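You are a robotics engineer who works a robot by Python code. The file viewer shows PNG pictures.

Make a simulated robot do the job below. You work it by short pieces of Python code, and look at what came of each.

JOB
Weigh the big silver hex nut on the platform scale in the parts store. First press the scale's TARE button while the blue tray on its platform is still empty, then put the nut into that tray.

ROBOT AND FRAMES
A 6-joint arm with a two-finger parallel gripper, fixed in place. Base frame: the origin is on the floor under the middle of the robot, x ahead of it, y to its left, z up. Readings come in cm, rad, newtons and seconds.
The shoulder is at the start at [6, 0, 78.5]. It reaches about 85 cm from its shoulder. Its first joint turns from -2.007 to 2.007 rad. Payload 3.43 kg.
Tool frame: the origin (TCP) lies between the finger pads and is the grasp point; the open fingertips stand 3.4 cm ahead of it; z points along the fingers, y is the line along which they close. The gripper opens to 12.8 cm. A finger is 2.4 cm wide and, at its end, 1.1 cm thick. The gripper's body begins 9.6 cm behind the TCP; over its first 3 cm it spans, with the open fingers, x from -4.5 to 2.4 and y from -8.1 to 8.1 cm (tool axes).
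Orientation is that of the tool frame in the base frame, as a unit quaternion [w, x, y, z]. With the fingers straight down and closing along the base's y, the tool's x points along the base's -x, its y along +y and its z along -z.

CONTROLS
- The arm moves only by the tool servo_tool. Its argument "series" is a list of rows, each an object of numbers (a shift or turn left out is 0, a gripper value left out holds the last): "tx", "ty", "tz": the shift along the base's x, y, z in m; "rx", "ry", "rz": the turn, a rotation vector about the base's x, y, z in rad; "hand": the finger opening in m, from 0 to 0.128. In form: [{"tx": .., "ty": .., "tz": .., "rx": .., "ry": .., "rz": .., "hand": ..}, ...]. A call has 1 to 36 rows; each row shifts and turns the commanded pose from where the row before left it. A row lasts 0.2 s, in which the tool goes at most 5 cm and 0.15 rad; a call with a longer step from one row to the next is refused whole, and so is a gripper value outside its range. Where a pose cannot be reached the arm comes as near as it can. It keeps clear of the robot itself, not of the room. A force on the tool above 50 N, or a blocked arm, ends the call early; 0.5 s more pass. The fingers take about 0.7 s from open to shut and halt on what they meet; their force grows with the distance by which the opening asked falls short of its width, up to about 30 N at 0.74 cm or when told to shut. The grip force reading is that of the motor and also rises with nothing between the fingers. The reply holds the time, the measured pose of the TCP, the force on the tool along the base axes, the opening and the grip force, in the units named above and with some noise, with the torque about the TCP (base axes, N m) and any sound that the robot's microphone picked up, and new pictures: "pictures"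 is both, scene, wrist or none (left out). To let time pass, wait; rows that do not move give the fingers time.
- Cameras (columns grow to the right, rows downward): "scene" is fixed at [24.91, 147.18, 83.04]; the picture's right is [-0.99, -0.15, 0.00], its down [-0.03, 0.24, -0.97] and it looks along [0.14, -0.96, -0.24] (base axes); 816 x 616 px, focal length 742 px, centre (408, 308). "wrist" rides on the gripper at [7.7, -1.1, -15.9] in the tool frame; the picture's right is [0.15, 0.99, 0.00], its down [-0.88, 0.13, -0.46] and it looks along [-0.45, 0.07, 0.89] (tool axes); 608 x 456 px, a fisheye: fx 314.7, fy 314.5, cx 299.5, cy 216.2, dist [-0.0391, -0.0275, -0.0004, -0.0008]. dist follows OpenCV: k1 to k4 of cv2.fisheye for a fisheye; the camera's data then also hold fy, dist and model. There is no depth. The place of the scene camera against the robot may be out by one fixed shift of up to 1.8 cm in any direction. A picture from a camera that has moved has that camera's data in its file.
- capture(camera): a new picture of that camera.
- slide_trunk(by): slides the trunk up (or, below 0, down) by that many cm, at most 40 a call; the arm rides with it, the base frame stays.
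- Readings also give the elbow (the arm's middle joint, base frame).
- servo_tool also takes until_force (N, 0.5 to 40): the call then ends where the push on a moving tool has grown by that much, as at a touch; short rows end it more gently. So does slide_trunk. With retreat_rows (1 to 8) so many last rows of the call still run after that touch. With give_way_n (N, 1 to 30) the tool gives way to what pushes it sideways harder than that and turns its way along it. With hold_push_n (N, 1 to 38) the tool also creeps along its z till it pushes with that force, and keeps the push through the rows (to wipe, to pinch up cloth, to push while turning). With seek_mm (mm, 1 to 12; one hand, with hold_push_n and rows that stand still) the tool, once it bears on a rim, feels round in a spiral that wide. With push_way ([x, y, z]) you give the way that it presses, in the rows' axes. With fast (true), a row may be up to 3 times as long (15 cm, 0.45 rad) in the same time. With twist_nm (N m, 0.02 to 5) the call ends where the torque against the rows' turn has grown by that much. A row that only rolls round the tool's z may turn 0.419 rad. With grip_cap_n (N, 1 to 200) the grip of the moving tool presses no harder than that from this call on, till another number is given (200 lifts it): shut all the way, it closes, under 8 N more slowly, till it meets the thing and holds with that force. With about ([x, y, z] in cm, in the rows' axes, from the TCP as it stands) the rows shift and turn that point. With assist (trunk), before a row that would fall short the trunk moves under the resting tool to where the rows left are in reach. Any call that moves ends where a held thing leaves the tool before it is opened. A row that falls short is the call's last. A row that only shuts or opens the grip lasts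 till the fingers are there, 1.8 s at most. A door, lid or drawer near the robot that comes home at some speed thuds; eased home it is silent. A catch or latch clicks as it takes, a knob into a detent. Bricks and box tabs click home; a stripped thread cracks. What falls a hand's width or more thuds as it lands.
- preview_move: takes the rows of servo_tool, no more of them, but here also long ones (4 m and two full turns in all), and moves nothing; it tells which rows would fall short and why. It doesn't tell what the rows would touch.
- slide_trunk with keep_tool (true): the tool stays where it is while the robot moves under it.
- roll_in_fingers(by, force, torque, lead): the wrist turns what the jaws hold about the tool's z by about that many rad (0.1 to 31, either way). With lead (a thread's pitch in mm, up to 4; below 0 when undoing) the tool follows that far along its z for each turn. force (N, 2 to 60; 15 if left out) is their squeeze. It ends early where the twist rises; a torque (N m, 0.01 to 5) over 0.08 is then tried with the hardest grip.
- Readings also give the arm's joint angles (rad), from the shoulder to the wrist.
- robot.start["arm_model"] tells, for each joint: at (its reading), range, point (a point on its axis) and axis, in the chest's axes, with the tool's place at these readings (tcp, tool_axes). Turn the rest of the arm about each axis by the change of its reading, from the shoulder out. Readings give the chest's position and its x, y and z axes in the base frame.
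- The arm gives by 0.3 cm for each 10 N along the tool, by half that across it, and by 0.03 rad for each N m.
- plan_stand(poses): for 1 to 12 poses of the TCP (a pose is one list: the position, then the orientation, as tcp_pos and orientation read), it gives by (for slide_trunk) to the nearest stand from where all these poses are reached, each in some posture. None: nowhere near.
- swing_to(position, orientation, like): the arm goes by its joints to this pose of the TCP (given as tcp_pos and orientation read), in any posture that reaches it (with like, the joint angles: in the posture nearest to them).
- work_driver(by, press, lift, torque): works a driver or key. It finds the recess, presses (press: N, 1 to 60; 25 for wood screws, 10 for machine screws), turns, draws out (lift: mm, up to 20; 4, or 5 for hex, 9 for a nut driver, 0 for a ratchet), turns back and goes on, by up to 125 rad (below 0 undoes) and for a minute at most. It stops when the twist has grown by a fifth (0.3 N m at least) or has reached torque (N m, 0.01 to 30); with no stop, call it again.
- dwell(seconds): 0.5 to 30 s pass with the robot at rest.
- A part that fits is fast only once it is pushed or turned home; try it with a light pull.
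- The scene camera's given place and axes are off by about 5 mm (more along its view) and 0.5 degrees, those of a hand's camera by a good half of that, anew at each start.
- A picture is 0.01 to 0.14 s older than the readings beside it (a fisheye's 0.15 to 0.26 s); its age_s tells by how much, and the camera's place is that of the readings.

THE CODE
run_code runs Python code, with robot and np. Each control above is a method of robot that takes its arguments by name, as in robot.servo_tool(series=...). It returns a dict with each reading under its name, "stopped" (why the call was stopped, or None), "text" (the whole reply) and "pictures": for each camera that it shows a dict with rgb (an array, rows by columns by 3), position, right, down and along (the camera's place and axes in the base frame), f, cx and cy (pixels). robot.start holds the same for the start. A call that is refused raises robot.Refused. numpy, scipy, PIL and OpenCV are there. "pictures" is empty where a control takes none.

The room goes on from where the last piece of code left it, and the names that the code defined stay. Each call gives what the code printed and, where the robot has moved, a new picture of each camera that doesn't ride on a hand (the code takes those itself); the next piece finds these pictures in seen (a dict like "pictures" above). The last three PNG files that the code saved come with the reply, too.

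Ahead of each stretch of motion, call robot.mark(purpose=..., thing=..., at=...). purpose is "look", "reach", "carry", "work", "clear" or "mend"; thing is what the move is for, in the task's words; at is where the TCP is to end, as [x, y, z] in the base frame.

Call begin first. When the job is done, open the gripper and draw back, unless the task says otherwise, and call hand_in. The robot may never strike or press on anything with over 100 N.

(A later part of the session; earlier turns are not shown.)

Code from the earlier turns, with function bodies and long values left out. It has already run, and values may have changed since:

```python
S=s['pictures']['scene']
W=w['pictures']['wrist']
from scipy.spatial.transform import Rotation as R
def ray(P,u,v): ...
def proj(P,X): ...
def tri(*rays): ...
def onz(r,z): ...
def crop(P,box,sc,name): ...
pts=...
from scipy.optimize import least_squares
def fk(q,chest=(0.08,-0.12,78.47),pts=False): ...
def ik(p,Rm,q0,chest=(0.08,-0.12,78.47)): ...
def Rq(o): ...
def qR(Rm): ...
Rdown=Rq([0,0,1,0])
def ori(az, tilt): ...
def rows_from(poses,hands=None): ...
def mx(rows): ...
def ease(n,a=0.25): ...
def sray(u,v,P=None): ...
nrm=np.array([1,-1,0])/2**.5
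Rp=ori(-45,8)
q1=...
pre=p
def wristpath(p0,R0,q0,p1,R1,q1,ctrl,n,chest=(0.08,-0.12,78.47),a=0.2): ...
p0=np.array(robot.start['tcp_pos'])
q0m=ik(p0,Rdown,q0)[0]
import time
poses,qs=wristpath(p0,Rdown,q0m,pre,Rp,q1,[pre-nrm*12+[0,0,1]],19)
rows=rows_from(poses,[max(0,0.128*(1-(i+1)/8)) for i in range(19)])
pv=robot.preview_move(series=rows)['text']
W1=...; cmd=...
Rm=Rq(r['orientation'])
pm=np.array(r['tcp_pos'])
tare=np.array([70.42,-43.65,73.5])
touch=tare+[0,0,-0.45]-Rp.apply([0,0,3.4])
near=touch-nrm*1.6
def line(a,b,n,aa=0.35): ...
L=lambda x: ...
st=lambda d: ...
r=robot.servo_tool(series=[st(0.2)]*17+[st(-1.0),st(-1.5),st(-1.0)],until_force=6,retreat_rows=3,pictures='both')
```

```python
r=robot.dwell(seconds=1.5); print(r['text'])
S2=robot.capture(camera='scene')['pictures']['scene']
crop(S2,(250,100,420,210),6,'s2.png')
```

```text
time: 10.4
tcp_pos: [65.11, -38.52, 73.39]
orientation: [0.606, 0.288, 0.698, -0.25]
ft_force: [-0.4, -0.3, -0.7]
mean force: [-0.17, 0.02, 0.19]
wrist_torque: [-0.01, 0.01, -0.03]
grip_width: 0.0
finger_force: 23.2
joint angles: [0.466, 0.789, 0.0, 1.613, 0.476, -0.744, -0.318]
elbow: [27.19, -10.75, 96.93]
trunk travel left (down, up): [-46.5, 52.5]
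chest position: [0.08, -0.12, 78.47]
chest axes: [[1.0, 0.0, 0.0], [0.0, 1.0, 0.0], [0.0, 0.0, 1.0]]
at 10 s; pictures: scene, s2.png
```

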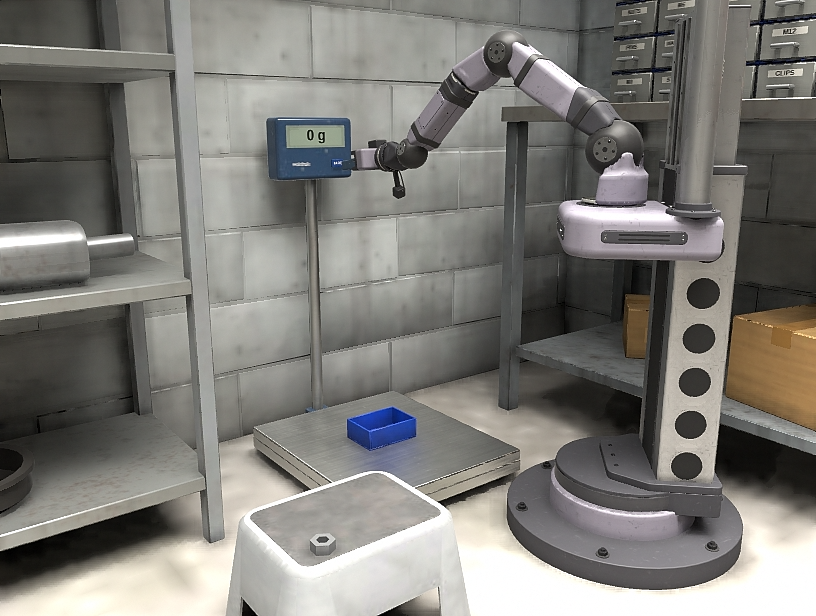

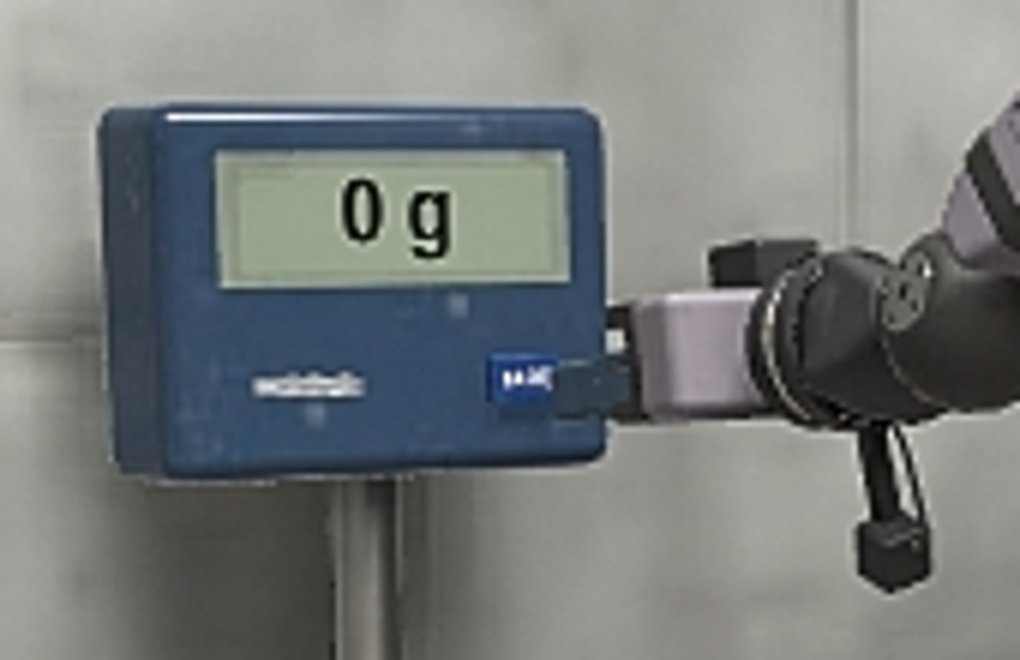

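```python
ims=[robot.capture(camera='scene')['pictures']['scene']['rgb'].astype(float) for _ in range(4)]
Sm=dict(S); Sm['rgb']=np.mean(ims,0).astype(np.uint8)
crop(Sm,(302,525,344,563),24,'s_nut.png')
V=[(400,682),(425,655),(478,653),(503,678),(476,703),(421,705)]
P=np.array([onz(sray(210+u/4,370+v/4),24.3) for u,v in V]); c=P.mean(0); print(c)
for p in P: d=p-c; print(np.hypot(d[0],d[1]),np.degrees(np.arctan2(d[1],d[0]))%60)
for az in (55,60,65):
  for lean in (24,27,30):
    Rg=ori(az,90-lean); g=np.array([c[0],c[1],23.4])-Rg.apply([0,0,3.2])
    print(az,lean,g,*ik(g,Rg,np.array([-.8,1.2,0,.6,0,.8,0]),(0.08,-.12,47.5)))
```

```text
[50.747 52.941 24.3  ]
1.8285265463519362 14.501541632572312
1.9858439978613287 12.669062685474216
1.9616464199402814 13.421402278533535
1.9065035194687583 10.542663862513166
1.917879029335538 12.739011075437446
1.9249957879734094 11.22948729628527
55 24 [50.    51.875 26.323] [-0.854  1.133 -0.     0.807  0.061  0.786 -0.14 ] 3.5297552422500153e-14
55 27 [49.914 51.751 26.251] [-0.851  1.072 -0.     0.948  0.081  0.654 -0.161] 1.1112081186923723e-13
55 30 [49.829 51.631 26.171] [-0.849  1.027  0.     1.062  0.109  0.534 -0.191] 1.4232441062091811e-11
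60 24 [50.096 51.814 26.323] [-0.837  1.142  0.     0.788  0.118  0.804 -0.275] 2.4988482070691127e-14
60 27 [50.021 51.683 26.251] [-0.832  1.081 -0.     0.93   0.156  0.674 -0.315] 2.451180982790517e-13
60 30 [49.947 51.556 26.171] [-0.827  1.035  0.     1.045  0.208  0.558 -0.369] 1.3058325568274694e-10
65 24 [50.197 51.762 26.323] [-0.82   1.159 -0.     0.756  0.171  0.834 -0.404] 1.1043912234789207e-13
65 27 [50.133 51.625 26.251] [-0.813  1.096  0.     0.901  0.223  0.707 -0.46 ] 2.3065295465210775e-12
65 30 [50.071 51.491 26.171] [-0.805  1.05  -0.     1.017  0.293  0.595 -0.532] 1.7118379237628418e-14
at 10 s; pictures: s_nut.png
```

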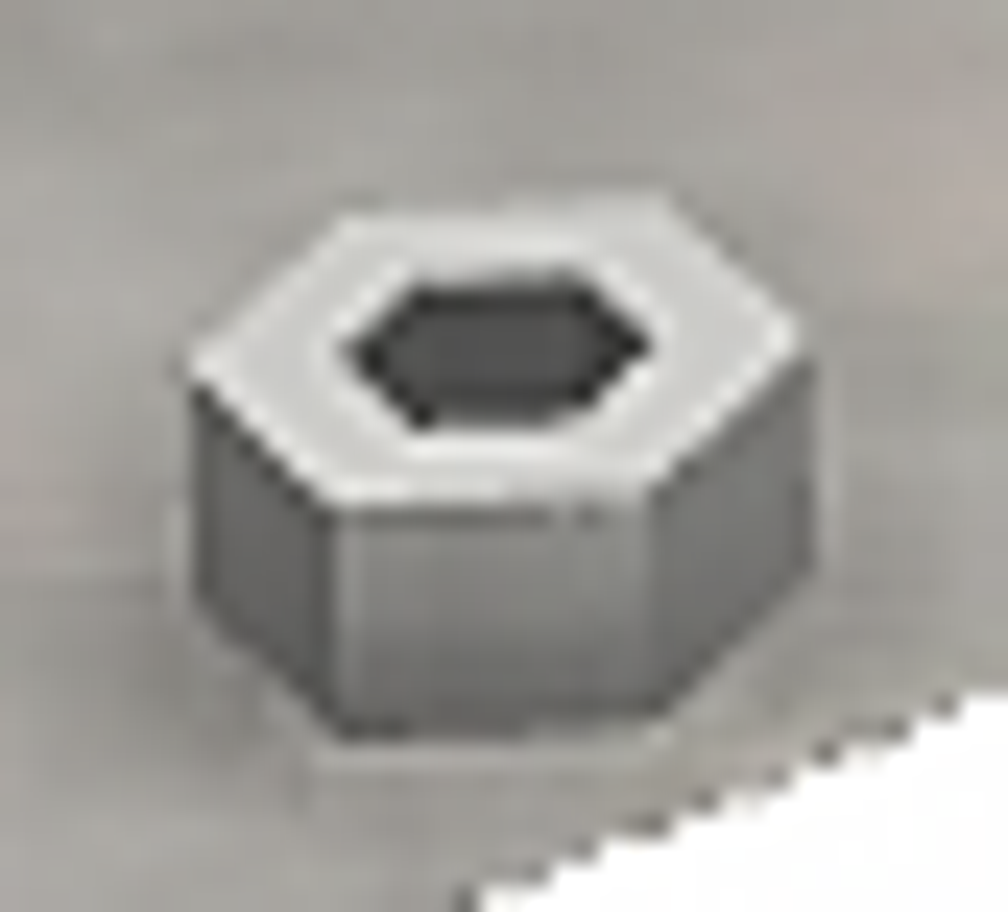

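```python
for lean in (18,20,22,24):
    Rg=ori(72.5,90-lean); g=np.array([c[0],c[1],23.4])-Rg.apply([0,0,3.4])
    print(lean,g,*ik(g,Rg,np.array([-.8,1.2,0,.6,0,.8,0]),(0.08,-.12,47.5)))
Rg=ori(72.5,90-22); g=np.array([c[0],c[1],23.4])-Rg.apply([0,0,3.4])
pg=g-Rg.apply([0,0,7.0])
DROP=31.0
top=pg+[0,0,DROP]
print(robot.plan_stand(poses=[L(g)+L(qR(Rg)),L(pg)+L(qR(Rg)),[54,-19,12]+L(qR(ori(-45,68)))])['text'])
pc=np.array(r['tcp_pos']); qc=ik(pc,Rp,np.array(r['joint angles']))[0]
qt,e=ik(top,Rg,np.array([-.8,1.0,0,.8,0.2,.9,-.5])); print(top,qt,e)
poses,qs=wristpath(pc,Rp,qc,top,Rg,qt,[pc-nrm*14+[0,16,0],top+[4,-28,4]],26)
hands=[None]*8+[0.064*(i+1)/8 for i in range(8)]+[None]*10
rows=rows_from(poses,hands); print(mx(rows)); print(np.c_[qs,[p for p,_ in poses]])
print(robot.preview_move(series=rows)['text'])
```

```text
18 [50.431 51.939 26.634] [-0.816  1.406 -0.     0.232  0.144  1.206 -0.479] 0.7633855053975649
20 [50.397 51.832 26.595] [-0.809  1.409  0.     0.232  0.163  1.187 -0.493] 0.09612582018414556
22 [50.364 51.727 26.552] [-0.802  1.258 -0.     0.542  0.2    1.004 -0.542] 1.0948941355007299e-14
24 [50.331 51.623 26.506] [-0.795  1.191 -0.     0.687  0.237  0.9   -0.584] 1.0978722323774064e-10
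by: None
[49.575 49.226 64.043] [-0.782  1.013  0.     0.8    0.209  0.995 -0.568] 3.4041919302563064e-14
(np.float64(0.044661230930758404), np.float64(0.1283398936553579))
[[  0.465   0.785  -0.      1.621   0.476  -0.747  -0.316  65.11  -38.52
   73.39 ]
 [  0.463   0.772   0.      1.637   0.475  -0.738  -0.317  64.973 -38.16
   73.39 ]
 [  0.455   0.734   0.      1.681   0.471  -0.714  -0.321  64.569 -37.076
   73.385]
 [  0.442   0.675   0.      1.749   0.465  -0.674  -0.326  63.917 -35.248
   73.363]
 [  0.421   0.6     0.      1.832   0.457  -0.618  -0.335  63.045 -32.65
   73.305]
 [  0.391   0.512   0.      1.923   0.445  -0.545  -0.345  61.994 -29.247
   73.186]
 [  0.352   0.422   0.      2.01    0.433  -0.462  -0.357  60.869 -25.232
   72.99 ]
 [  0.307   0.344   0.      2.08    0.42   -0.378  -0.369  59.834 -21.138
   72.735]
 [  0.257   0.278   0.      2.133   0.407  -0.294  -0.381  58.883 -16.975
   72.425]
 [  0.201   0.224   0.      2.17    0.394  -0.211  -0.393  58.008 -12.751
   72.066]
 [  0.139   0.185   0.      2.191   0.381  -0.127  -0.406  57.203  -8.476
   71.661]
 [  0.072   0.161   0.      2.196   0.368  -0.043  -0.418  56.459  -4.159
   71.214]
 [  0.001   0.154   0.      2.183   0.356   0.04   -0.43   55.771   0.191
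   70.731]
 [ -0.074   0.163   0.      2.152   0.343   0.124  -0.442  55.13    4.565
   70.216]
 [ -0.151   0.189   0.      2.104   0.33    0.208  -0.454  54.531   8.954
   69.674]
 [ -0.229   0.231   0.      2.038   0.317   0.291  -0.466  53.965  13.348
   69.108]
 [ -0.306   0.286   0.      1.954   0.304   0.375  -0.478  53.426  17.738
   68.523]
 [ -0.382   0.354   0.      1.855   0.291   0.459  -0.49   52.906  22.115
   67.924]
 [ -0.455   0.432   0.      1.739   0.279   0.542  -0.503  52.4    26.469
   67.315]
 [ -0.524   0.519   0.      1.608   0.266   0.626  -0.515  51.898  30.793
   66.7  ]
 [ -0.589   0.614   0.      1.46    0.253   0.71   -0.527  51.395  35.076
   66.085]
 [ -0.65    0.718   0.      1.295   0.24    0.793  -0.539  50.883  39.309
   65.473]
 [ -0.7     0.816   0.      1.136   0.229   0.866  -0.549  50.428  42.925
   64.949]
 [ -0.737   0.897   0.      0.999   0.22    0.922  -0.558  50.063  45.703
   64.548]
 [ -0.762   0.96    0.      0.892   0.214   0.962  -0.563  49.795  47.667
   64.266]
 [ -0.777   1.      0.      0.824   0.21    0.986  -0.567  49.631  48.837
   64.098]
 [ -0.782   1.013   0.      0.8     0.209   0.995  -0.568  49.575  49.226
   64.043]]
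every row is in reach
at 10 s; pictures: scene
```

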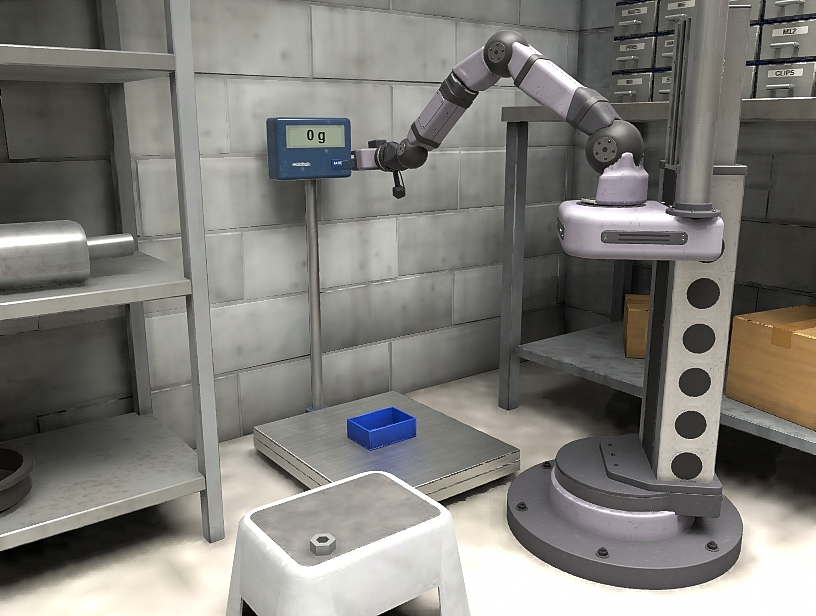

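```python
for lean in (22,25,28,31):
    Rg=ori(72.5,90-lean); g=np.array([c[0],c[1],23.4])-Rg.apply([0,0,3.4]); pg=g-Rg.apply([0,0,7.0])
    ps=[L(g)+L(qR(Rg)),L(pg)+L(qR(Rg)),[54,-19,12]+L(qR(ori(-45,90-lean)))]
    print(lean,[robot.plan_stand(poses=[p])['text'] for p in ps],robot.plan_stand(poses=ps)['text'], ik(g,Rg,np.array([-.8,1.2,0,.6,0,.8,0]),(0.08,-.12,47.5))[0],ik(np.array([54,-19,12]),ori(-45,90-lean),np.array([.3,1.2,0,1.6,0,.3,0]),(0.08,-.12,47.5))[0])
```

```text
22 ['by: None', 'by: -20.0', 'by: -30.0'] by: None [-0.802  1.258 -0.     0.542  0.2    1.004 -0.542] [ 0.288  0.985  0.     1.706 -1.027  0.211  1.483]
25 ['by: None', 'by: -20.0', 'by: -20.0'] by: None [-0.792  1.166 -0.     0.743  0.258  0.856 -0.606] [ 0.274  0.981  0.     1.748 -1.448  0.21   1.915]
28 ['by: -30.0', 'by: -20.0', 'by: -20.0'] by: -30.0 [-0.781  1.107 -0.     0.882  0.33   0.741 -0.682] [ 0.26   0.982  0.     1.786 -1.804  0.244  2.283]
31 ['by: -30.0', 'by: -20.0', 'by: -20.0'] by: -30.0 [-0.771  1.063  0.     0.993  0.421  0.642 -0.777] [ 0.246  0.986 -0.     1.819  1.1   -0.301 -0.607]
at 10 s; pictures: scene
```

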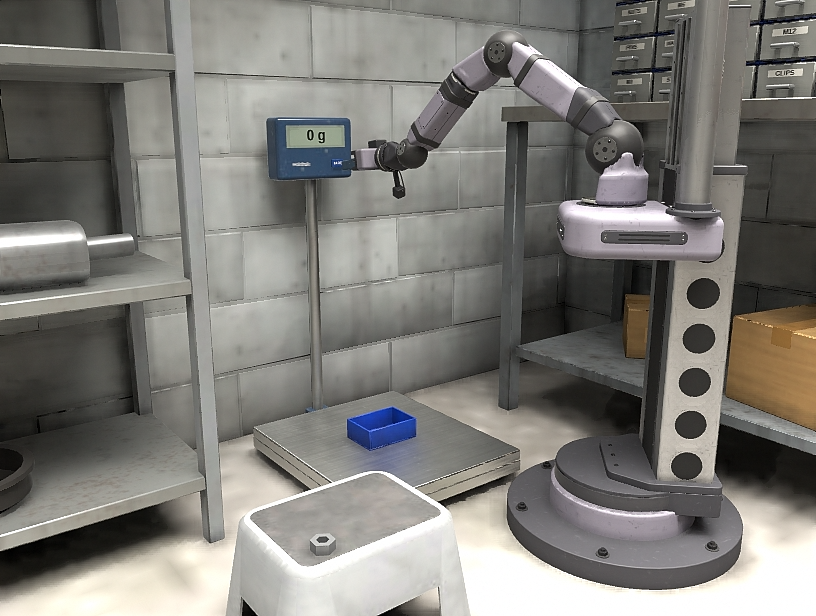

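```python
for DROP in (36,40):
  for lean in (25,26,28):
    ch=(0.08,-.12,78.47-DROP)
    Rg=ori(72.5,90-lean); g=np.array([c[0],c[1],23.4])-Rg.apply([0,0,3.4]); pg=g-Rg.apply([0,0,7.0]); top=pg+[0,0,DROP]
    qt,e=ik(top,Rg,np.array([-.8,1.0,0,.8,0.2,.9,-.5]))
    poses,qs=wristpath(pc,Rp,qc,top,Rg,qt,[pc-nrm*14+[0,16,0],top+[4,-28,1]],25)
    ex=[(g+[0,0,DROP],Rg),(g+[0.7,0.7,DROP],Rg)]
    print(DROP,lean,robot.preview_move(series=rows_from(poses+ex))['text'])
    print('  ',ik(g,Rg,qt,ch)[0])
    for z in (20,12): print('  ',ik(np.array([54.3,-19.2,z]),ori(-30,90-lean),np.array([.3,1.0,0,1.6,0,.3,0]),ch)[0])
```

```text
36 25 every row is in reach
   [-0.792  1.105 -0.     0.693  0.237  0.963 -0.572]
   [ 0.339  0.62  -0.     1.864 -0.332  0.24   0.491]
   [ 0.339  0.828  0.     1.832 -0.98   0.094  1.146]
36 26 every row is in reach
   [-0.788  1.079  0.     0.751  0.256  0.919 -0.592]
   [ 0.337  0.616 -0.     1.882 -0.394  0.213  0.554]
   [ 0.337  0.826  0.     1.848 -1.319  0.084  1.486]
36 28 every row is in reach
   [-0.781  1.036  0.     0.849  0.298  0.84  -0.637]
   [ 0.334  0.608 -0.     1.916 -0.58   0.163  0.742]
   [ 0.334  0.824  0.     1.878  1.139 -0.097 -0.97 ]
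40 25 every row is in reach
   [-0.792  1.087  0.     0.598  0.221  1.074 -0.541]
   [ 0.339  0.529 -0.     1.854 -0.236  0.337  0.391]
   [ 0.339  0.721  0.     1.857 -0.525  0.155  0.687]
40 26 every row is in reach
   [-0.788  1.053 -0.     0.669  0.238  1.023 -0.56 ]
   [ 0.337  0.523 -0.     1.872 -0.27   0.31   0.425]
   [ 0.337  0.717 -0.     1.873 -0.666  0.132  0.829]
40 28 every row is in reach
   [-0.781  1.     0.     0.785  0.275  0.936 -0.6  ]
   [ 0.334  0.513 -0.     1.908 -0.359  0.255  0.517]
   [ 0.334  0.712  0.     1.906 -1.129  0.098  1.296]
at 10 s; pictures: scene
```

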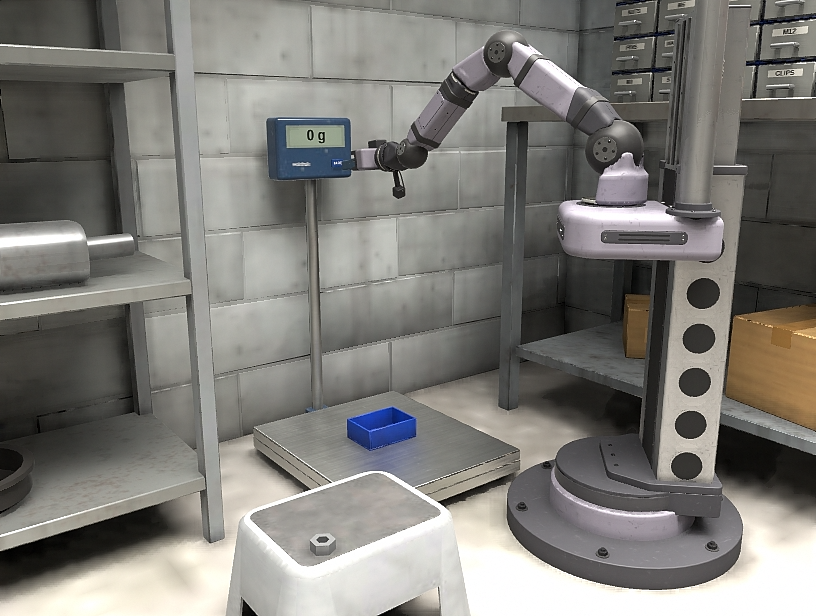

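```python
DROP=40;lean=25
Rg=ori(72.5,90-lean); g=np.array([c[0],c[1],23.4])-Rg.apply([0,0,3.4]); pg=g-Rg.apply([0,0,7.0]); top=pg+[0,0,DROP]
qt,e=ik(top,Rg,np.array([-.8,1.0,0,.8,0.2,.9,-.5]))
poses,qs=wristpath(pc,Rp,qc,top,Rg,qt,[pc-nrm*14+[0,16,0],top+[4,-28,1]],25)
hands=[None]*8+[0.064*(i+1)/8 for i in range(8)]+[None]*9
rows=rows_from(poses,hands); print(mx(rows))
robot.mark(purpose='reach',thing='the big silver hex nut',at=L(pg))
r=robot.servo_tool(series=rows); print(r['text'],top)
time.sleep(0.25)
W3=robot.capture(camera='wrist')['pictures']['wrist']
if r['stopped'] is None and np.linalg.norm(np.array(r['tcp_pos'])-top)<1:
    r=robot.slide_trunk(by=-DROP); print(r['text'],pg)
    time.sleep(0.3)
    W4=robot.capture(camera='wrist')['pictures']['wrist']
    crop(W4,(0,0,608,456),2,'w4.png')
crop(W3,(0,0,608,456),2,'w3.png')
```

```text
(np.float64(0.0457607274034157), np.float64(0.13152864850281792))
time: 15.7
tcp_pos: [49.46, 48.69, 72.86]
orientation: [0.173, -0.575, 0.789, 0.126]
ft_force: [-0.3, 0.0, -0.4]
wrist_torque: [0.0, 0.01, 0.04]
grip_width: 6.39
finger_force: 0.1
joint angles: [-0.768, 0.899, 0.0, 0.744, 0.22, 1.122, -0.552]
elbow: [24.66, 17.85, 94.51]
joints allow a turn about the tool's z of: [3.491, -2.443]
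trunk travel left (down, up): [-46.5, 52.5]
chest position: [0.08, -0.12, 78.47]
chest axes: [[1.0, 0.0, 0.0], [0.0, 1.0, 0.0], [0.0, 0.0, 1.0]] [49.425 48.75  72.826]
time: 21.0
tcp_pos: [49.4, 48.98, 32.95]
orientation: [0.174, -0.575, 0.79, 0.126]
ft_force: [-1.3, -0.2, -0.8]
wrist_torque: [0.02, -0.02, 0.02]
grip_width: 6.39
finger_force: 0.1
joint angles: [-0.768, 0.897, 0.0, 0.744, 0.222, 1.122, -0.552]
elbow: [24.08, 17.81, 54.15]
trunk travel left (down, up): [-6.5, 92.5]
chest position: [0.0, -0.03, 38.55]
chest axes: [[1.0, 0.0, 0.0], [0.0, 1.0, 0.0], [0.0, 0.0, 1.0]] [49.425 48.75  32.826]
at 21 s; pictures: scene, w4.png, w3.png
```

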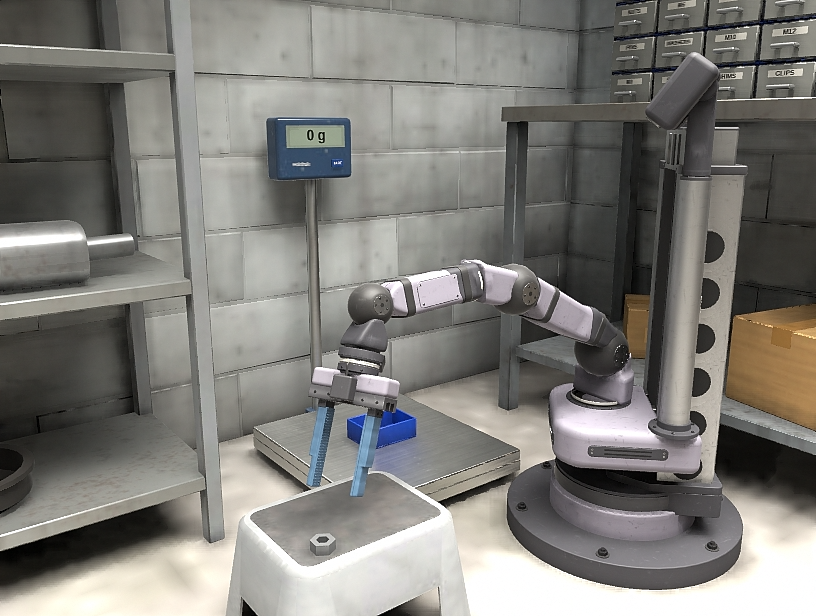

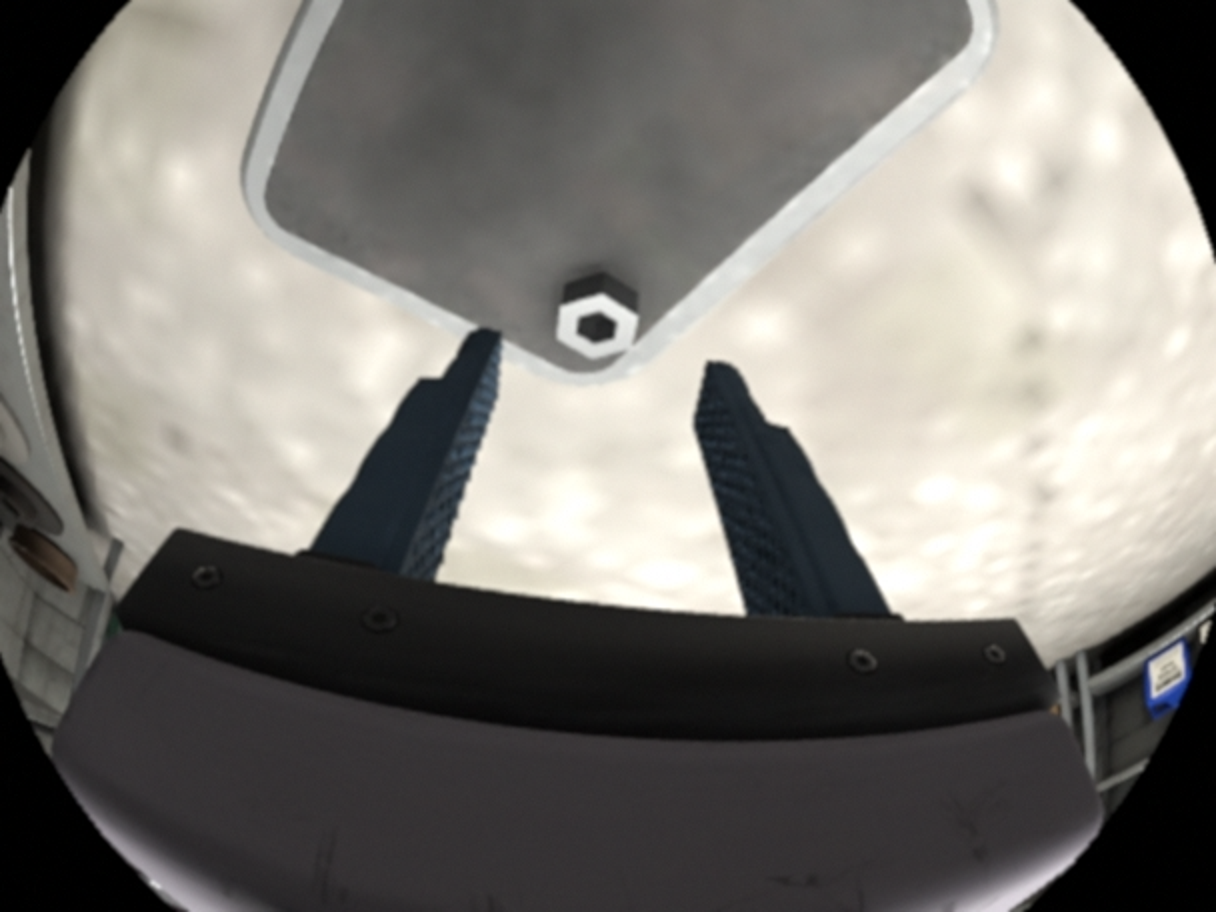

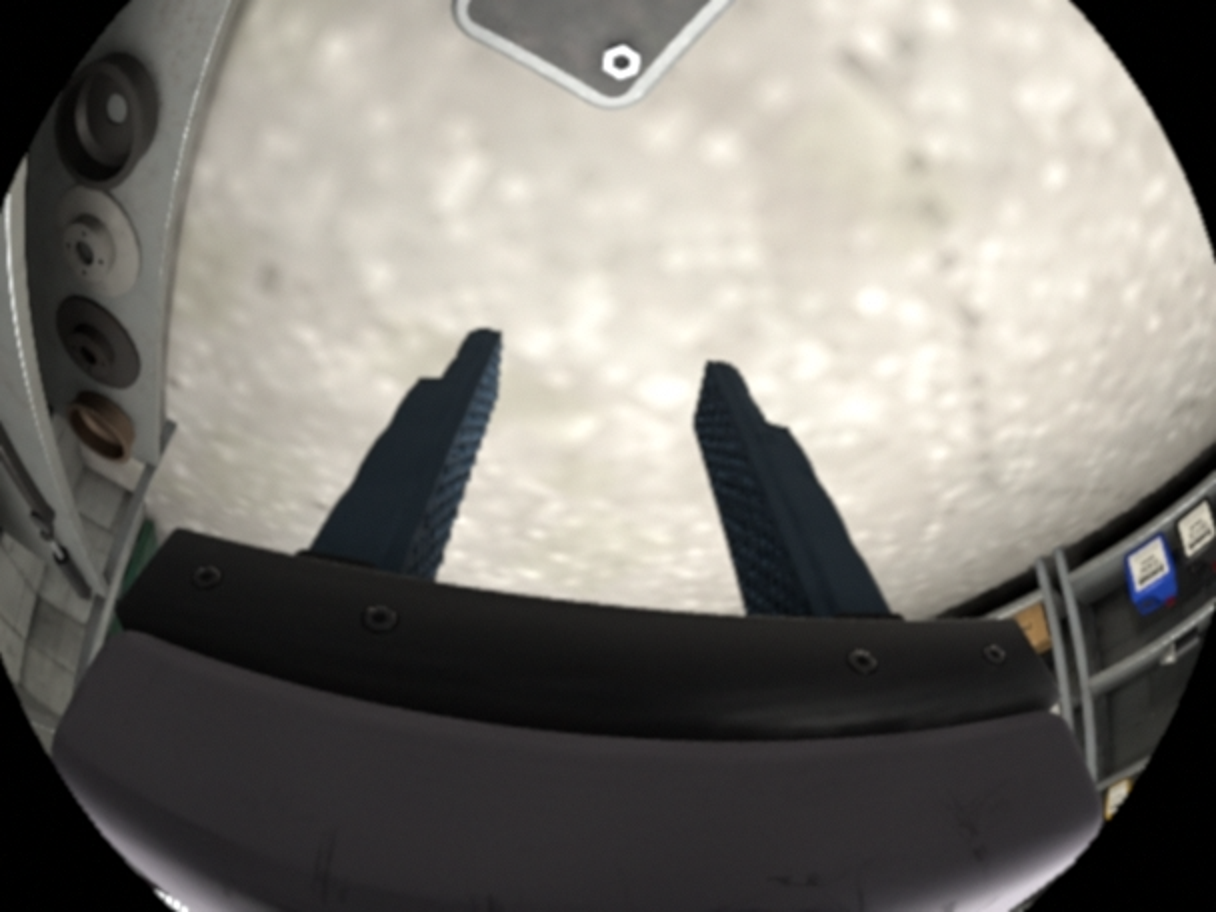

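```python
W4=robot.capture(camera='wrist')['pictures']['wrist']; S4=robot.capture(camera='scene')['pictures']['scene']
crop(W4,(230,120,380,230),8,'w4c.png'); crop(S4,(295,465,385,565),10,'s4c.png')
a=ray(W4,298.0,162.3); b=ray(W3,310.2,30.6); d=sray(302+497/24,525+352/24); e=ray(W,454.7,161.6)
print(tri(a,b),tri(a,d),tri(a,b,d,e),sep='\n')
Rm=Rq(r['orientation']);pm=np.array(r['tcp_pos'])
for x in ([1.2,3.2,3.4],[-1.2,3.2,3.4],[1.2,-3.2,3.4],[-1.2,-3.2,3.4]):
    X=pm+Rm.apply(x); print(x,X,(proj(W4,X)+.5-[230,120])*8,(proj(S4,X)-[4,.8]-[295,465])*10)
print(W4['position'],pm+Rm.apply([7.7,-1.1,-15.9]))
```

```text
(array([51.4  , 53.544, 23.372]), [0.2, 0.2])
(array([50.89 , 52.786, 24.248]), [0.11, 0.11])
(array([51.127, 52.983, 24.279]), [0.18, 0.45, 0.39, 0.1])
[1.2, 3.2, 3.4] [46.462 50.284 29.357] [987.444 481.547] [597.059 364.873]
[-1.2, 3.2, 3.4] [47.131 52.357 30.364] [928.264 735.846] [520.23  368.211]
[1.2, -3.2, 3.4] [52.552 48.315 29.363] [222.179 371.706] [227.817 271.704]
[-1.2, -3.2, 3.4] [53.221 50.388 30.37 ] [195.127 635.989] [145.711 273.141]
[46.46 35.31 44.26] [46.234 35.648 44.155]
at 21 s; pictures: w4c.png, s4c.png
```

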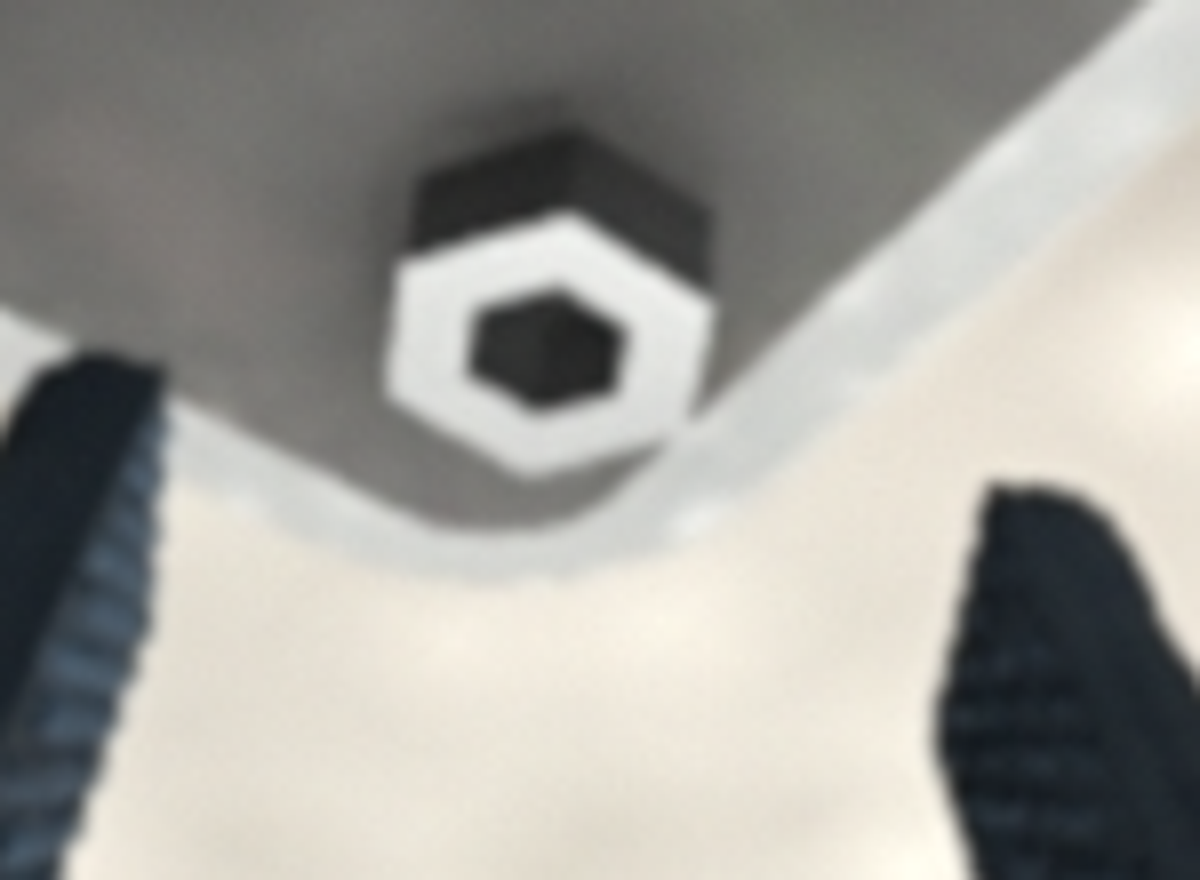

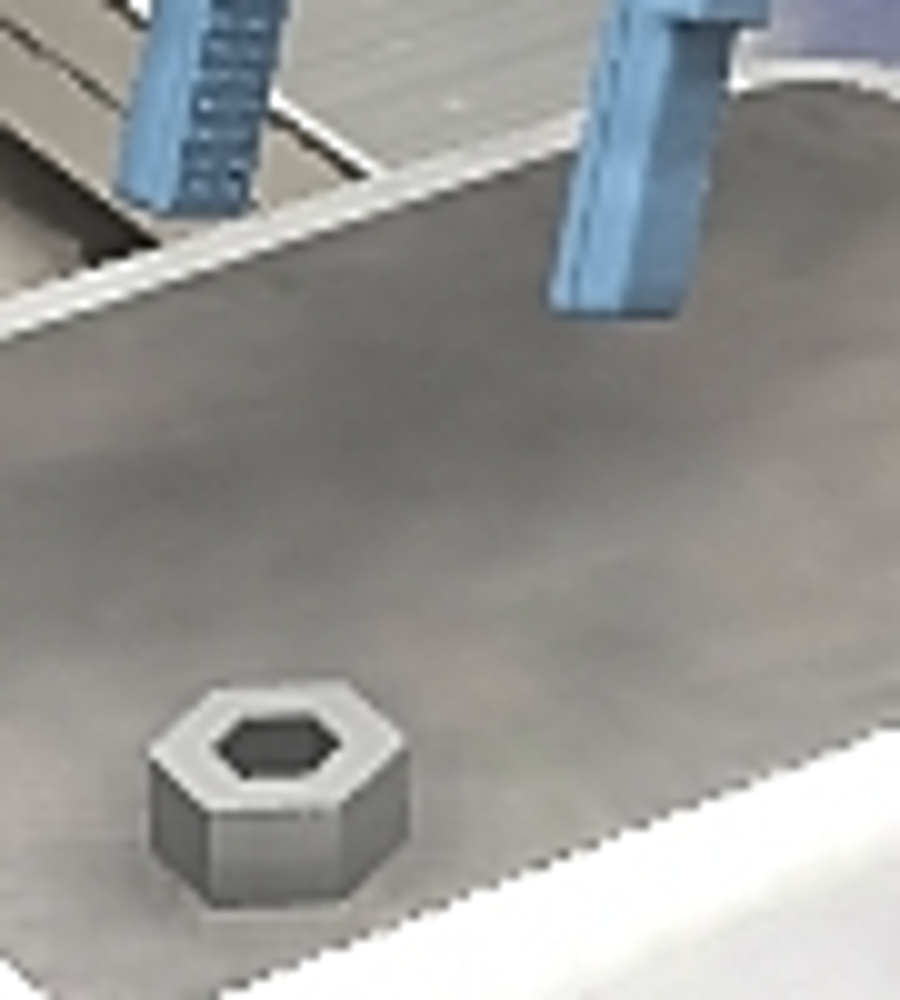

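```python
cc=robot.capture(camera='wrist'); print(cc.keys()); W5=cc['pictures']['wrist']; print(W5['position'],W4['position'])
def camR(P): return np.array([P['right'],P['down'],P['along']]).T
# camera in tool frame from the start
Rct=R.from_matrix(Rdown.inv().as_matrix()@camR(W)); pct=Rdown.inv().apply(W['position']-p0); print(pct)
def toolof(P):
    Rt=R.from_matrix(camR(P))*Rct.inv(); return P['position']-Rt.apply(np.array([7.7,-1.1,-15.9])),Rt
for P in (W,W1,W3,W4,W5): print(toolof(P)[0],np.array(qR(toolof(P)[1])))
```

```text
dict_keys(['stopped', 'text', 'taken', 'pictures'])
[46.46 35.31 44.26] [46.46 35.31 44.26]
[  7.56  -1.33 -15.84]
[42.67  5.92 88.62] [0. 0. 1. 0.]
[ 61.265 -35.056  73.863] [ 0.607  0.288  0.697 -0.25 ]
[49.714 48.706 72.681] [ 0.174 -0.576  0.789  0.126]
[49.602 48.676 33.09 ] [ 0.175 -0.576  0.789  0.127]
[49.602 48.676 33.09 ] [ 0.175 -0.576  0.789  0.127]
at 21 s; pictures: none, as the robot has not moved
```

```python
tipobs=[(p0+Rdown.apply([0,7.5,3.4]),(416,111.7)),(p0+Rdown.apply([0,-6.4,3.4]),(424.6,113)),
(np.array([61.1,-34.95,73.85])+Rp.apply([0,1.1,3.4]),(355.2,165)),
(pm+Rm.apply([-1.2,3.3,3.4]),(350.0,496.0)),(pm+Rm.apply([1.2,4.3,3.4]),(362.7,496.9)),(pm+Rm.apply([-1.2,-3.3,3.4]),(312,486.5)),(pm+Rm.apply([1.2,-3.3,3.4]),(319.7,486.5))]
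def adj(P,x):
    Q=dict(P); Q['position']=P['position']+x[:3]; rr=R.from_rotvec(x[3:6])
    for k in('right','down','along'): Q[k]=rr.apply(P[k])
    return Q
f=lambda x:np.r_[np.concatenate([proj(adj(S,x),X)-u for X,u in tipobs])/0.8,x[:3]/1.2,x[3:]/0.009]
sol=least_squares(f,np.zeros(6)); print(sol.x,sol.fun); SC=adj(S,sol.x)
wobs=[([1.2,3.35,3.4],(990,483)),([-1.2,3.35,3.4],(935,735)),([1.2,-3.35,3.4],(165,368)),([-1.2,-3.35,3.4],(150,625))]
cw=lambda u:np.array(u)/8+[230,120]-.5
f=lambda x:np.r_[np.concatenate([proj(adj(W4,x),pm+Rm.apply(X))-cw(u) for X,u in wobs])/1.0,x[:3]/0.3,x[3:]/0.005]
sol=least_squares(f,np.zeros(6)); print(sol.x,sol.fun); WC=adj(W4,sol.x)
# hexagon fit
wv=[(527,481),(692,432),(716,303),(570,211),(398,265),(384,394)]
sv=[(330,505),(650,490),(812,335),(665,200),(345,215),(188,368)]
cs=lambda u:np.array(u)/24+[302,525]
def hexf(x,WW):
    o=[]
    for i in range(6):
        a=x[4]+i*np.pi/3; X=x[:3]+x[3]*np.array([np.cos(a),np.sin(a),0])
        o+=[proj(WW,X)-cw(wv[i]),proj(SC,X)-cs(sv[i])]
        if i==3: o.append(proj(WW,X-[0,0,x[5]])-cw((572,125)))
        if i==0: o.append(proj(SC,X-[0,0,x[5]])-cs((338,745)))
    return np.concatenate(o)
for WW in (W4,WC):
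    s_=least_squares(hexf,[51,53,24,1.9,1.26,1.6],args=(WW,)); print(s_.x,np.degrees(s_.x[4]),np.std(s_.fun))
```

```text
[-0.009  1.75  -0.316 -0.001 -0.    -0.006] [-0.423 -0.085  0.297 -0.006  0.277 -0.184 -0.22  -0.123  0.65   0.285
 -0.468  0.056 -0.02   0.029 -0.008  1.458 -0.263 -0.107 -0.021 -0.705]
[-0.124  0.272 -0.215  0.001  0.001  0.   ] [-0.226 -0.487 -0.853  0.266  1.219 -0.564 -0.065  0.835 -0.414  0.908
 -0.717  0.119  0.121  0.025]
[51.131 53.478 23.611  1.985  1.29   1.571] 73.89828902571105 0.5985601281978739
[50.986 53.574 23.638  1.974  1.283  1.554] 73.5346575120978 0.28556548925907493
at 21 s; pictures: none, as the robot has not moved
```

```python
nut=np.array([51.0,53.55,23.63]); stool=22.07
Rg2=ori(73.3,65)
fw=np.array([np.cos(np.radians(73.3)),np.sin(np.radians(73.3)),0])
g=np.array([nut[0],nut[1],23.1])-Rg2.apply([0,0,3.09])+0.15*fw; print(g)
rows=rows_from(line((pm,Rg),(g,Rg2),7,0.45))
pv=robot.preview_move(series=rows)['text']; print(pv)
if 'every row is in reach' in pv:
    robot.mark(purpose='reach',thing='the big silver hex nut',at=L(g))
    r=robot.servo_tool(series=rows); print(r['text'])
    if r['stopped'] is None and np.linalg.norm(r['ft_force'])<5 and np.linalg.norm(np.array(r['tcp_pos'])-g)<0.5:
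        r=robot.servo_tool(series=[{'hand':0.0}],pictures='both'); print(r['text'])
    time.sleep(0.25)
    W6=robot.capture(camera='wrist')['pictures']['wrist']; S6=robot.capture(camera='scene')['pictures']['scene']
    crop(W6,(230,120,380,230),7,'w6c.png'); crop(S6,(280,480,370,570),10,'s6c.png')
```

```text
[50.668 52.443 25.9  ]
every row is in reach
time: 22.9
tcp_pos: [50.66, 52.32, 25.83]
orientation: [0.173, -0.582, 0.783, 0.131]
ft_force: [-0.7, 0.4, 0.4]
wrist_torque: [-0.01, 0.01, 0.0]
grip_width: 6.39
finger_force: 0.1
joint angles: [-0.791, 1.18, 0.0, 0.443, 0.225, 1.138, -0.543]
elbow: [26.31, 20.66, 46.71]
joints allow a turn about the tool's z of: [3.491, -2.443]
trunk travel left (down, up): [-6.5, 92.5]
chest position: [0.0, -0.03, 38.55]
chest axes: [[1.0, 0.0, 0.0], [0.0, 1.0, 0.0], [0.0, 0.0, 1.0]]
time: 23.8
tcp_pos: [50.65, 52.31, 25.83]
orientation: [0.173, -0.582, 0.783, 0.131]
ft_force: [-0.3, 0.1, 0.4]
mean force: [-0.29, 0.07, -0.06]
wrist_torque: [0.0, -0.03, 0.02]
grip_width: 3.24
finger_force: 29.9
joint angles: [-0.791, 1.18, 0.0, 0.443, 0.223, 1.138, -0.543]
elbow: [26.23, 20.3, 46.68]
joints allow a turn about the tool's z of: [3.491, -2.443]
trunk travel left (down, up): [-6.5, 92.5]
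chest position: [0.0, -0.03, 38.55]
chest axes: [[1.0, 0.0, 0.0], [0.0, 1.0, 0.0], [0.0, 0.0, 1.0]]
at 24 s; pictures: scene, w6c.png, s6c.png
```

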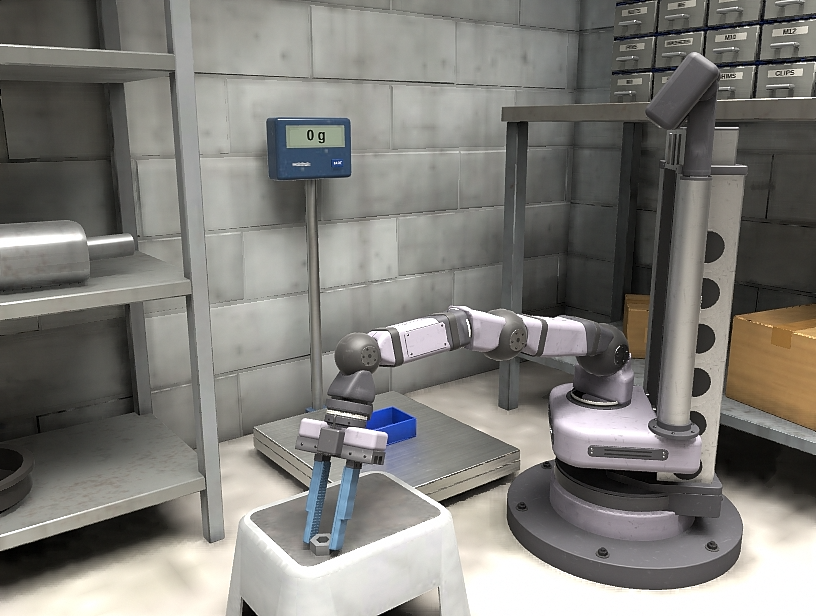

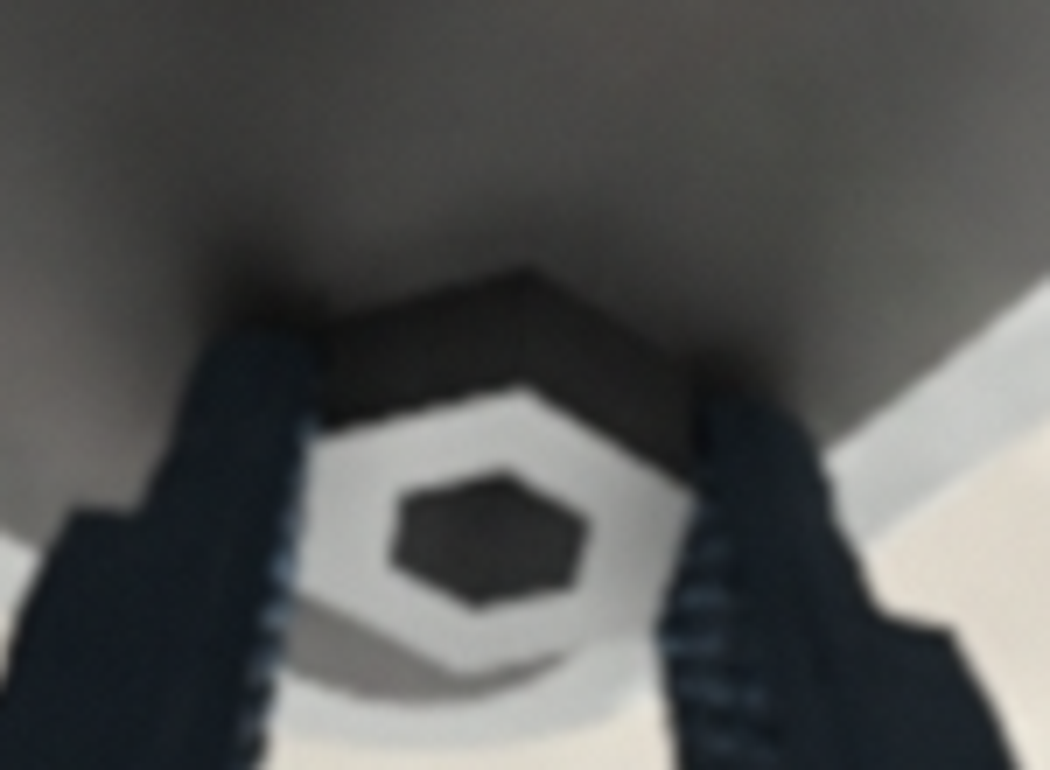

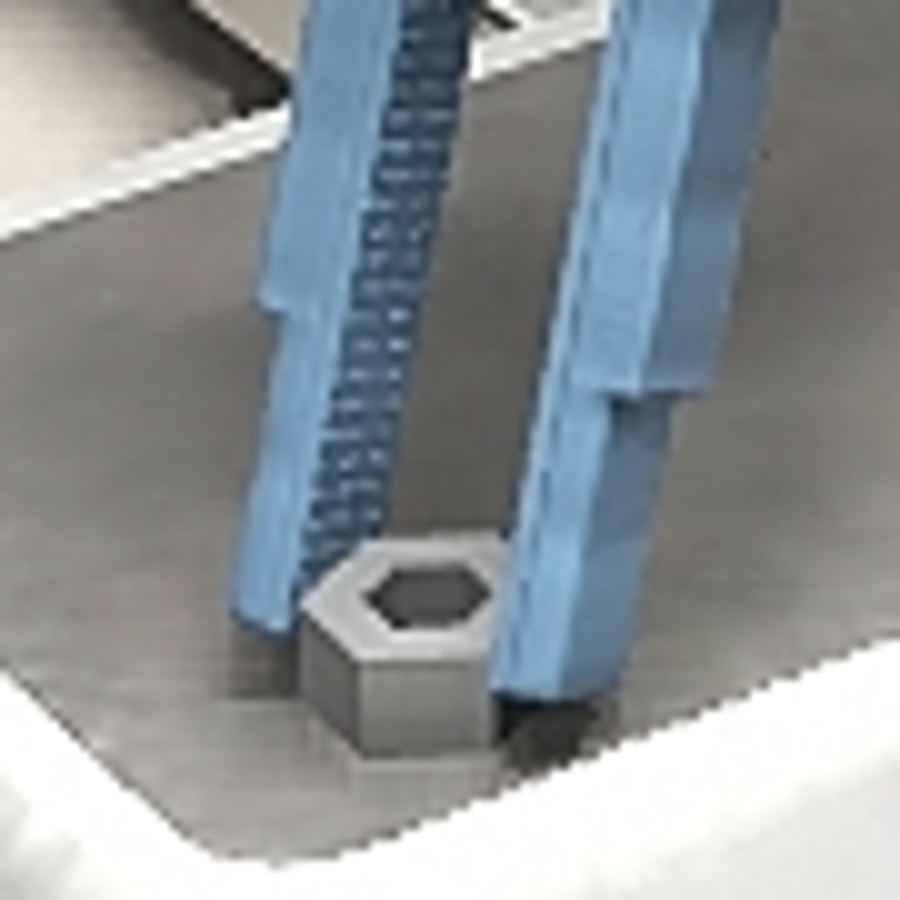

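```python
T=[]
for k,(a,b) in pts.items():
    X,e=tri(ray(SC,*a),ray(W,b[0]-.5,b[1]-.5)); print(k,X,e)
    if k.startswith('tray'): T.append(X)
T=np.array(T); zr=T[:,2].mean()
Ts=np.array([onz(ray(SC,*pts['tray'+k][0]),zr) for k in 'ABCD']); print(Ts,Ts.mean(0),T.mean(0))
tc=(Ts.mean(0)+T.mean(0))/2
for i in range(4): d=Ts[(i+1)%4]-Ts[i]; print(np.linalg.norm(d),np.degrees(np.arctan2(d[1],d[0])))
AZ=-33
Rt=ori(AZ,65); ft=np.array([np.cos(np.radians(AZ)),np.sin(np.radians(AZ)),0])
place=np.array([tc[0],tc[1],8.3+3.8])+ft*(0.7-1.25)
over=place+[0,0,8.0]-ft*1.0; print(place,over)
ch=(0,-0.03,38.55)
from math import comb
def bez(C,n,a=0.25):
    C=np.array(C,float); m=len(C)-1; t=np.linspace(0,1,600)
    P=sum(comb(m,i)*(t**i*(1-t)**(m-i))[:,None]*C[i] for i in range(m+1))
    l=np.r_[0,np.cumsum(np.linalg.norm(np.diff(P,axis=0),axis=1))]; l/=l[-1]
    ss=ease(n,a); return ss,np.array([np.interp(ss,l,P[:,k]) for k in range(3)]).T
ss,PP=bez([g,g+[-0.7,-2,10],[53,20,34],over+[0,4,12],over],24,0.28)
poses=[(p,ori(73.3+(AZ-73.3)*s,65)) for s,p in zip(ss,PP)]
q=np.array(r['joint angles'])
for p,Rr in poses+[(place,Rt)]: q,e=ik(p,Rr,q,ch); print(p,q,round(e,3))
rows=rows_from(poses); print(mx(rows)); print(robot.preview_move(series=rows_from(poses+[(place,Rt)]))['text'])
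```

```text
tare [ 70.796 -44.681  73.372] [0.0, 0.0]
nut [51.161 53.302 23.502] [0.11, 0.11]
trayA [ 63.388 -18.565  12.622] [0.17, 0.17]
trayB [ 55.898 -11.137  12.912] [0.53, 0.53]
trayC [ 46.527 -19.989  13.305] [0.07, 0.07]
trayD [ 53.827 -28.279  12.646] [0.0, 0.0]
platA [ 89.11  -22.473   7.253] [0.06, 0.06]
platC [ 21.443 -17.538   7.658] [0.2, 0.2]
platD [ 57.842 -54.143   7.233] [0.18, 0.18]
lcd_br [ 69.19  -46.402  77.598] [0.16, 0.16]
disp_br [ 68.157 -48.405  69.748] [0.18, 0.18]
shelfleg [83.775 16.908 -1.247] [0.37, 0.37]
[[ 63.441 -18.06   12.871]
 [ 56.482 -11.416  12.871]
 [ 46.729 -21.056  12.871]
 [ 53.734 -27.709  12.871]] [ 55.096 -19.56   12.871] [ 54.91  -19.492  12.871]
9.621129049898995 136.3256099085005
13.712757944274074 -135.33250786763156
9.66042606911286 -43.52726425355632
13.68688009929819 44.82878991355438
[ 54.542 -19.227  12.1  ] [ 53.703 -18.682  20.1  ]
[50.668 52.443 25.9  ] [-0.794  1.201 -0.     0.398  0.217  1.16  -0.534] 0.0
[50.646 52.366 26.222] [-0.794  1.186 -0.     0.417  0.214  1.154 -0.526] 0.0
[50.599 51.997 27.143] [-0.794  1.134  0.     0.488  0.206  1.131 -0.504] 0.0
[50.574 50.991 28.454] [-0.789  1.043 -0.     0.619  0.195  1.085 -0.475] 0.0
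[50.617 49.107 29.798] [-0.775  0.93  -0.     0.786  0.183  1.023 -0.44 ] 0.0
[50.74  46.357 30.944] [-0.75   0.811  0.     0.966  0.168  0.956 -0.398] 0.0
[50.933 42.825 31.833] [-0.715  0.693 -0.     1.144  0.149  0.889 -0.346] 0.0
[51.181 38.566 32.463] [-0.668  0.579  0.     1.314  0.126  0.825 -0.286] 0.0
[51.443 34.129 32.814] [-0.614  0.481  0.     1.459  0.101  0.773 -0.224] 0.0
[51.703 29.68  32.952] [-0.553  0.399  0.     1.581  0.076  0.73  -0.166] 0.0
[51.955 25.229 32.925] [-0.487  0.332 -0.     1.682  0.053  0.694 -0.113] 0.0
[52.198 20.78  32.758] [-0.414  0.277 -0.     1.765  0.031  0.664 -0.065] 0.0
[52.43  16.337 32.462] [-0.336  0.235  0.     1.833  0.012  0.637 -0.024] 0.0
[52.649 11.903 32.04 ] [-0.252  0.208  0.     1.886 -0.006  0.612  0.012] 0.0
[52.855  7.484 31.485] [-0.166  0.194  0.     1.924 -0.022  0.588  0.044] 0.0
[53.046  3.085 30.78 ] [-0.077  0.195  0.     1.948 -0.037  0.563  0.074] 0.0
[53.221 -1.281 29.895] [ 0.012  0.212  0.     1.959 -0.054  0.537  0.107] 0.0
[53.377 -5.594 28.777] [ 0.097  0.244  0.     1.956 -0.076  0.508  0.146] 0.0
[53.508 -9.674 27.387] [ 0.175  0.291  0.     1.942 -0.104  0.478  0.195] 0.0
[ 53.6   -12.985  25.86 ] [ 0.235  0.344  0.     1.922 -0.138  0.447  0.253] 0.0
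[ 53.657 -15.492  24.246] [ 0.278  0.397 -0.     1.904 -0.178  0.416  0.318] 0.0
[ 53.688 -17.185  22.661] [ 0.303  0.445 -0.     1.89  -0.225  0.387  0.391] 0.0
[ 53.7   -18.143  21.31 ] [ 0.316  0.483 -0.     1.882 -0.273  0.363  0.464] 0.0
[ 53.703 -18.569  20.412] [ 0.319  0.508 -0.     1.878 -0.31   0.347  0.519] 0.0
[ 53.703 -18.682  20.1  ] [ 0.32   0.516  0.     1.877 -0.325  0.342  0.54 ] 0.0
[ 54.542 -19.227  12.1  ] [ 0.326  0.73  -0.     1.836 -0.607  0.184  0.826] 0.0
(np.float64(0.04458922484786239), np.float64(0.10729359006476968))
every row is in reach
at 24 s; pictures: scene
```

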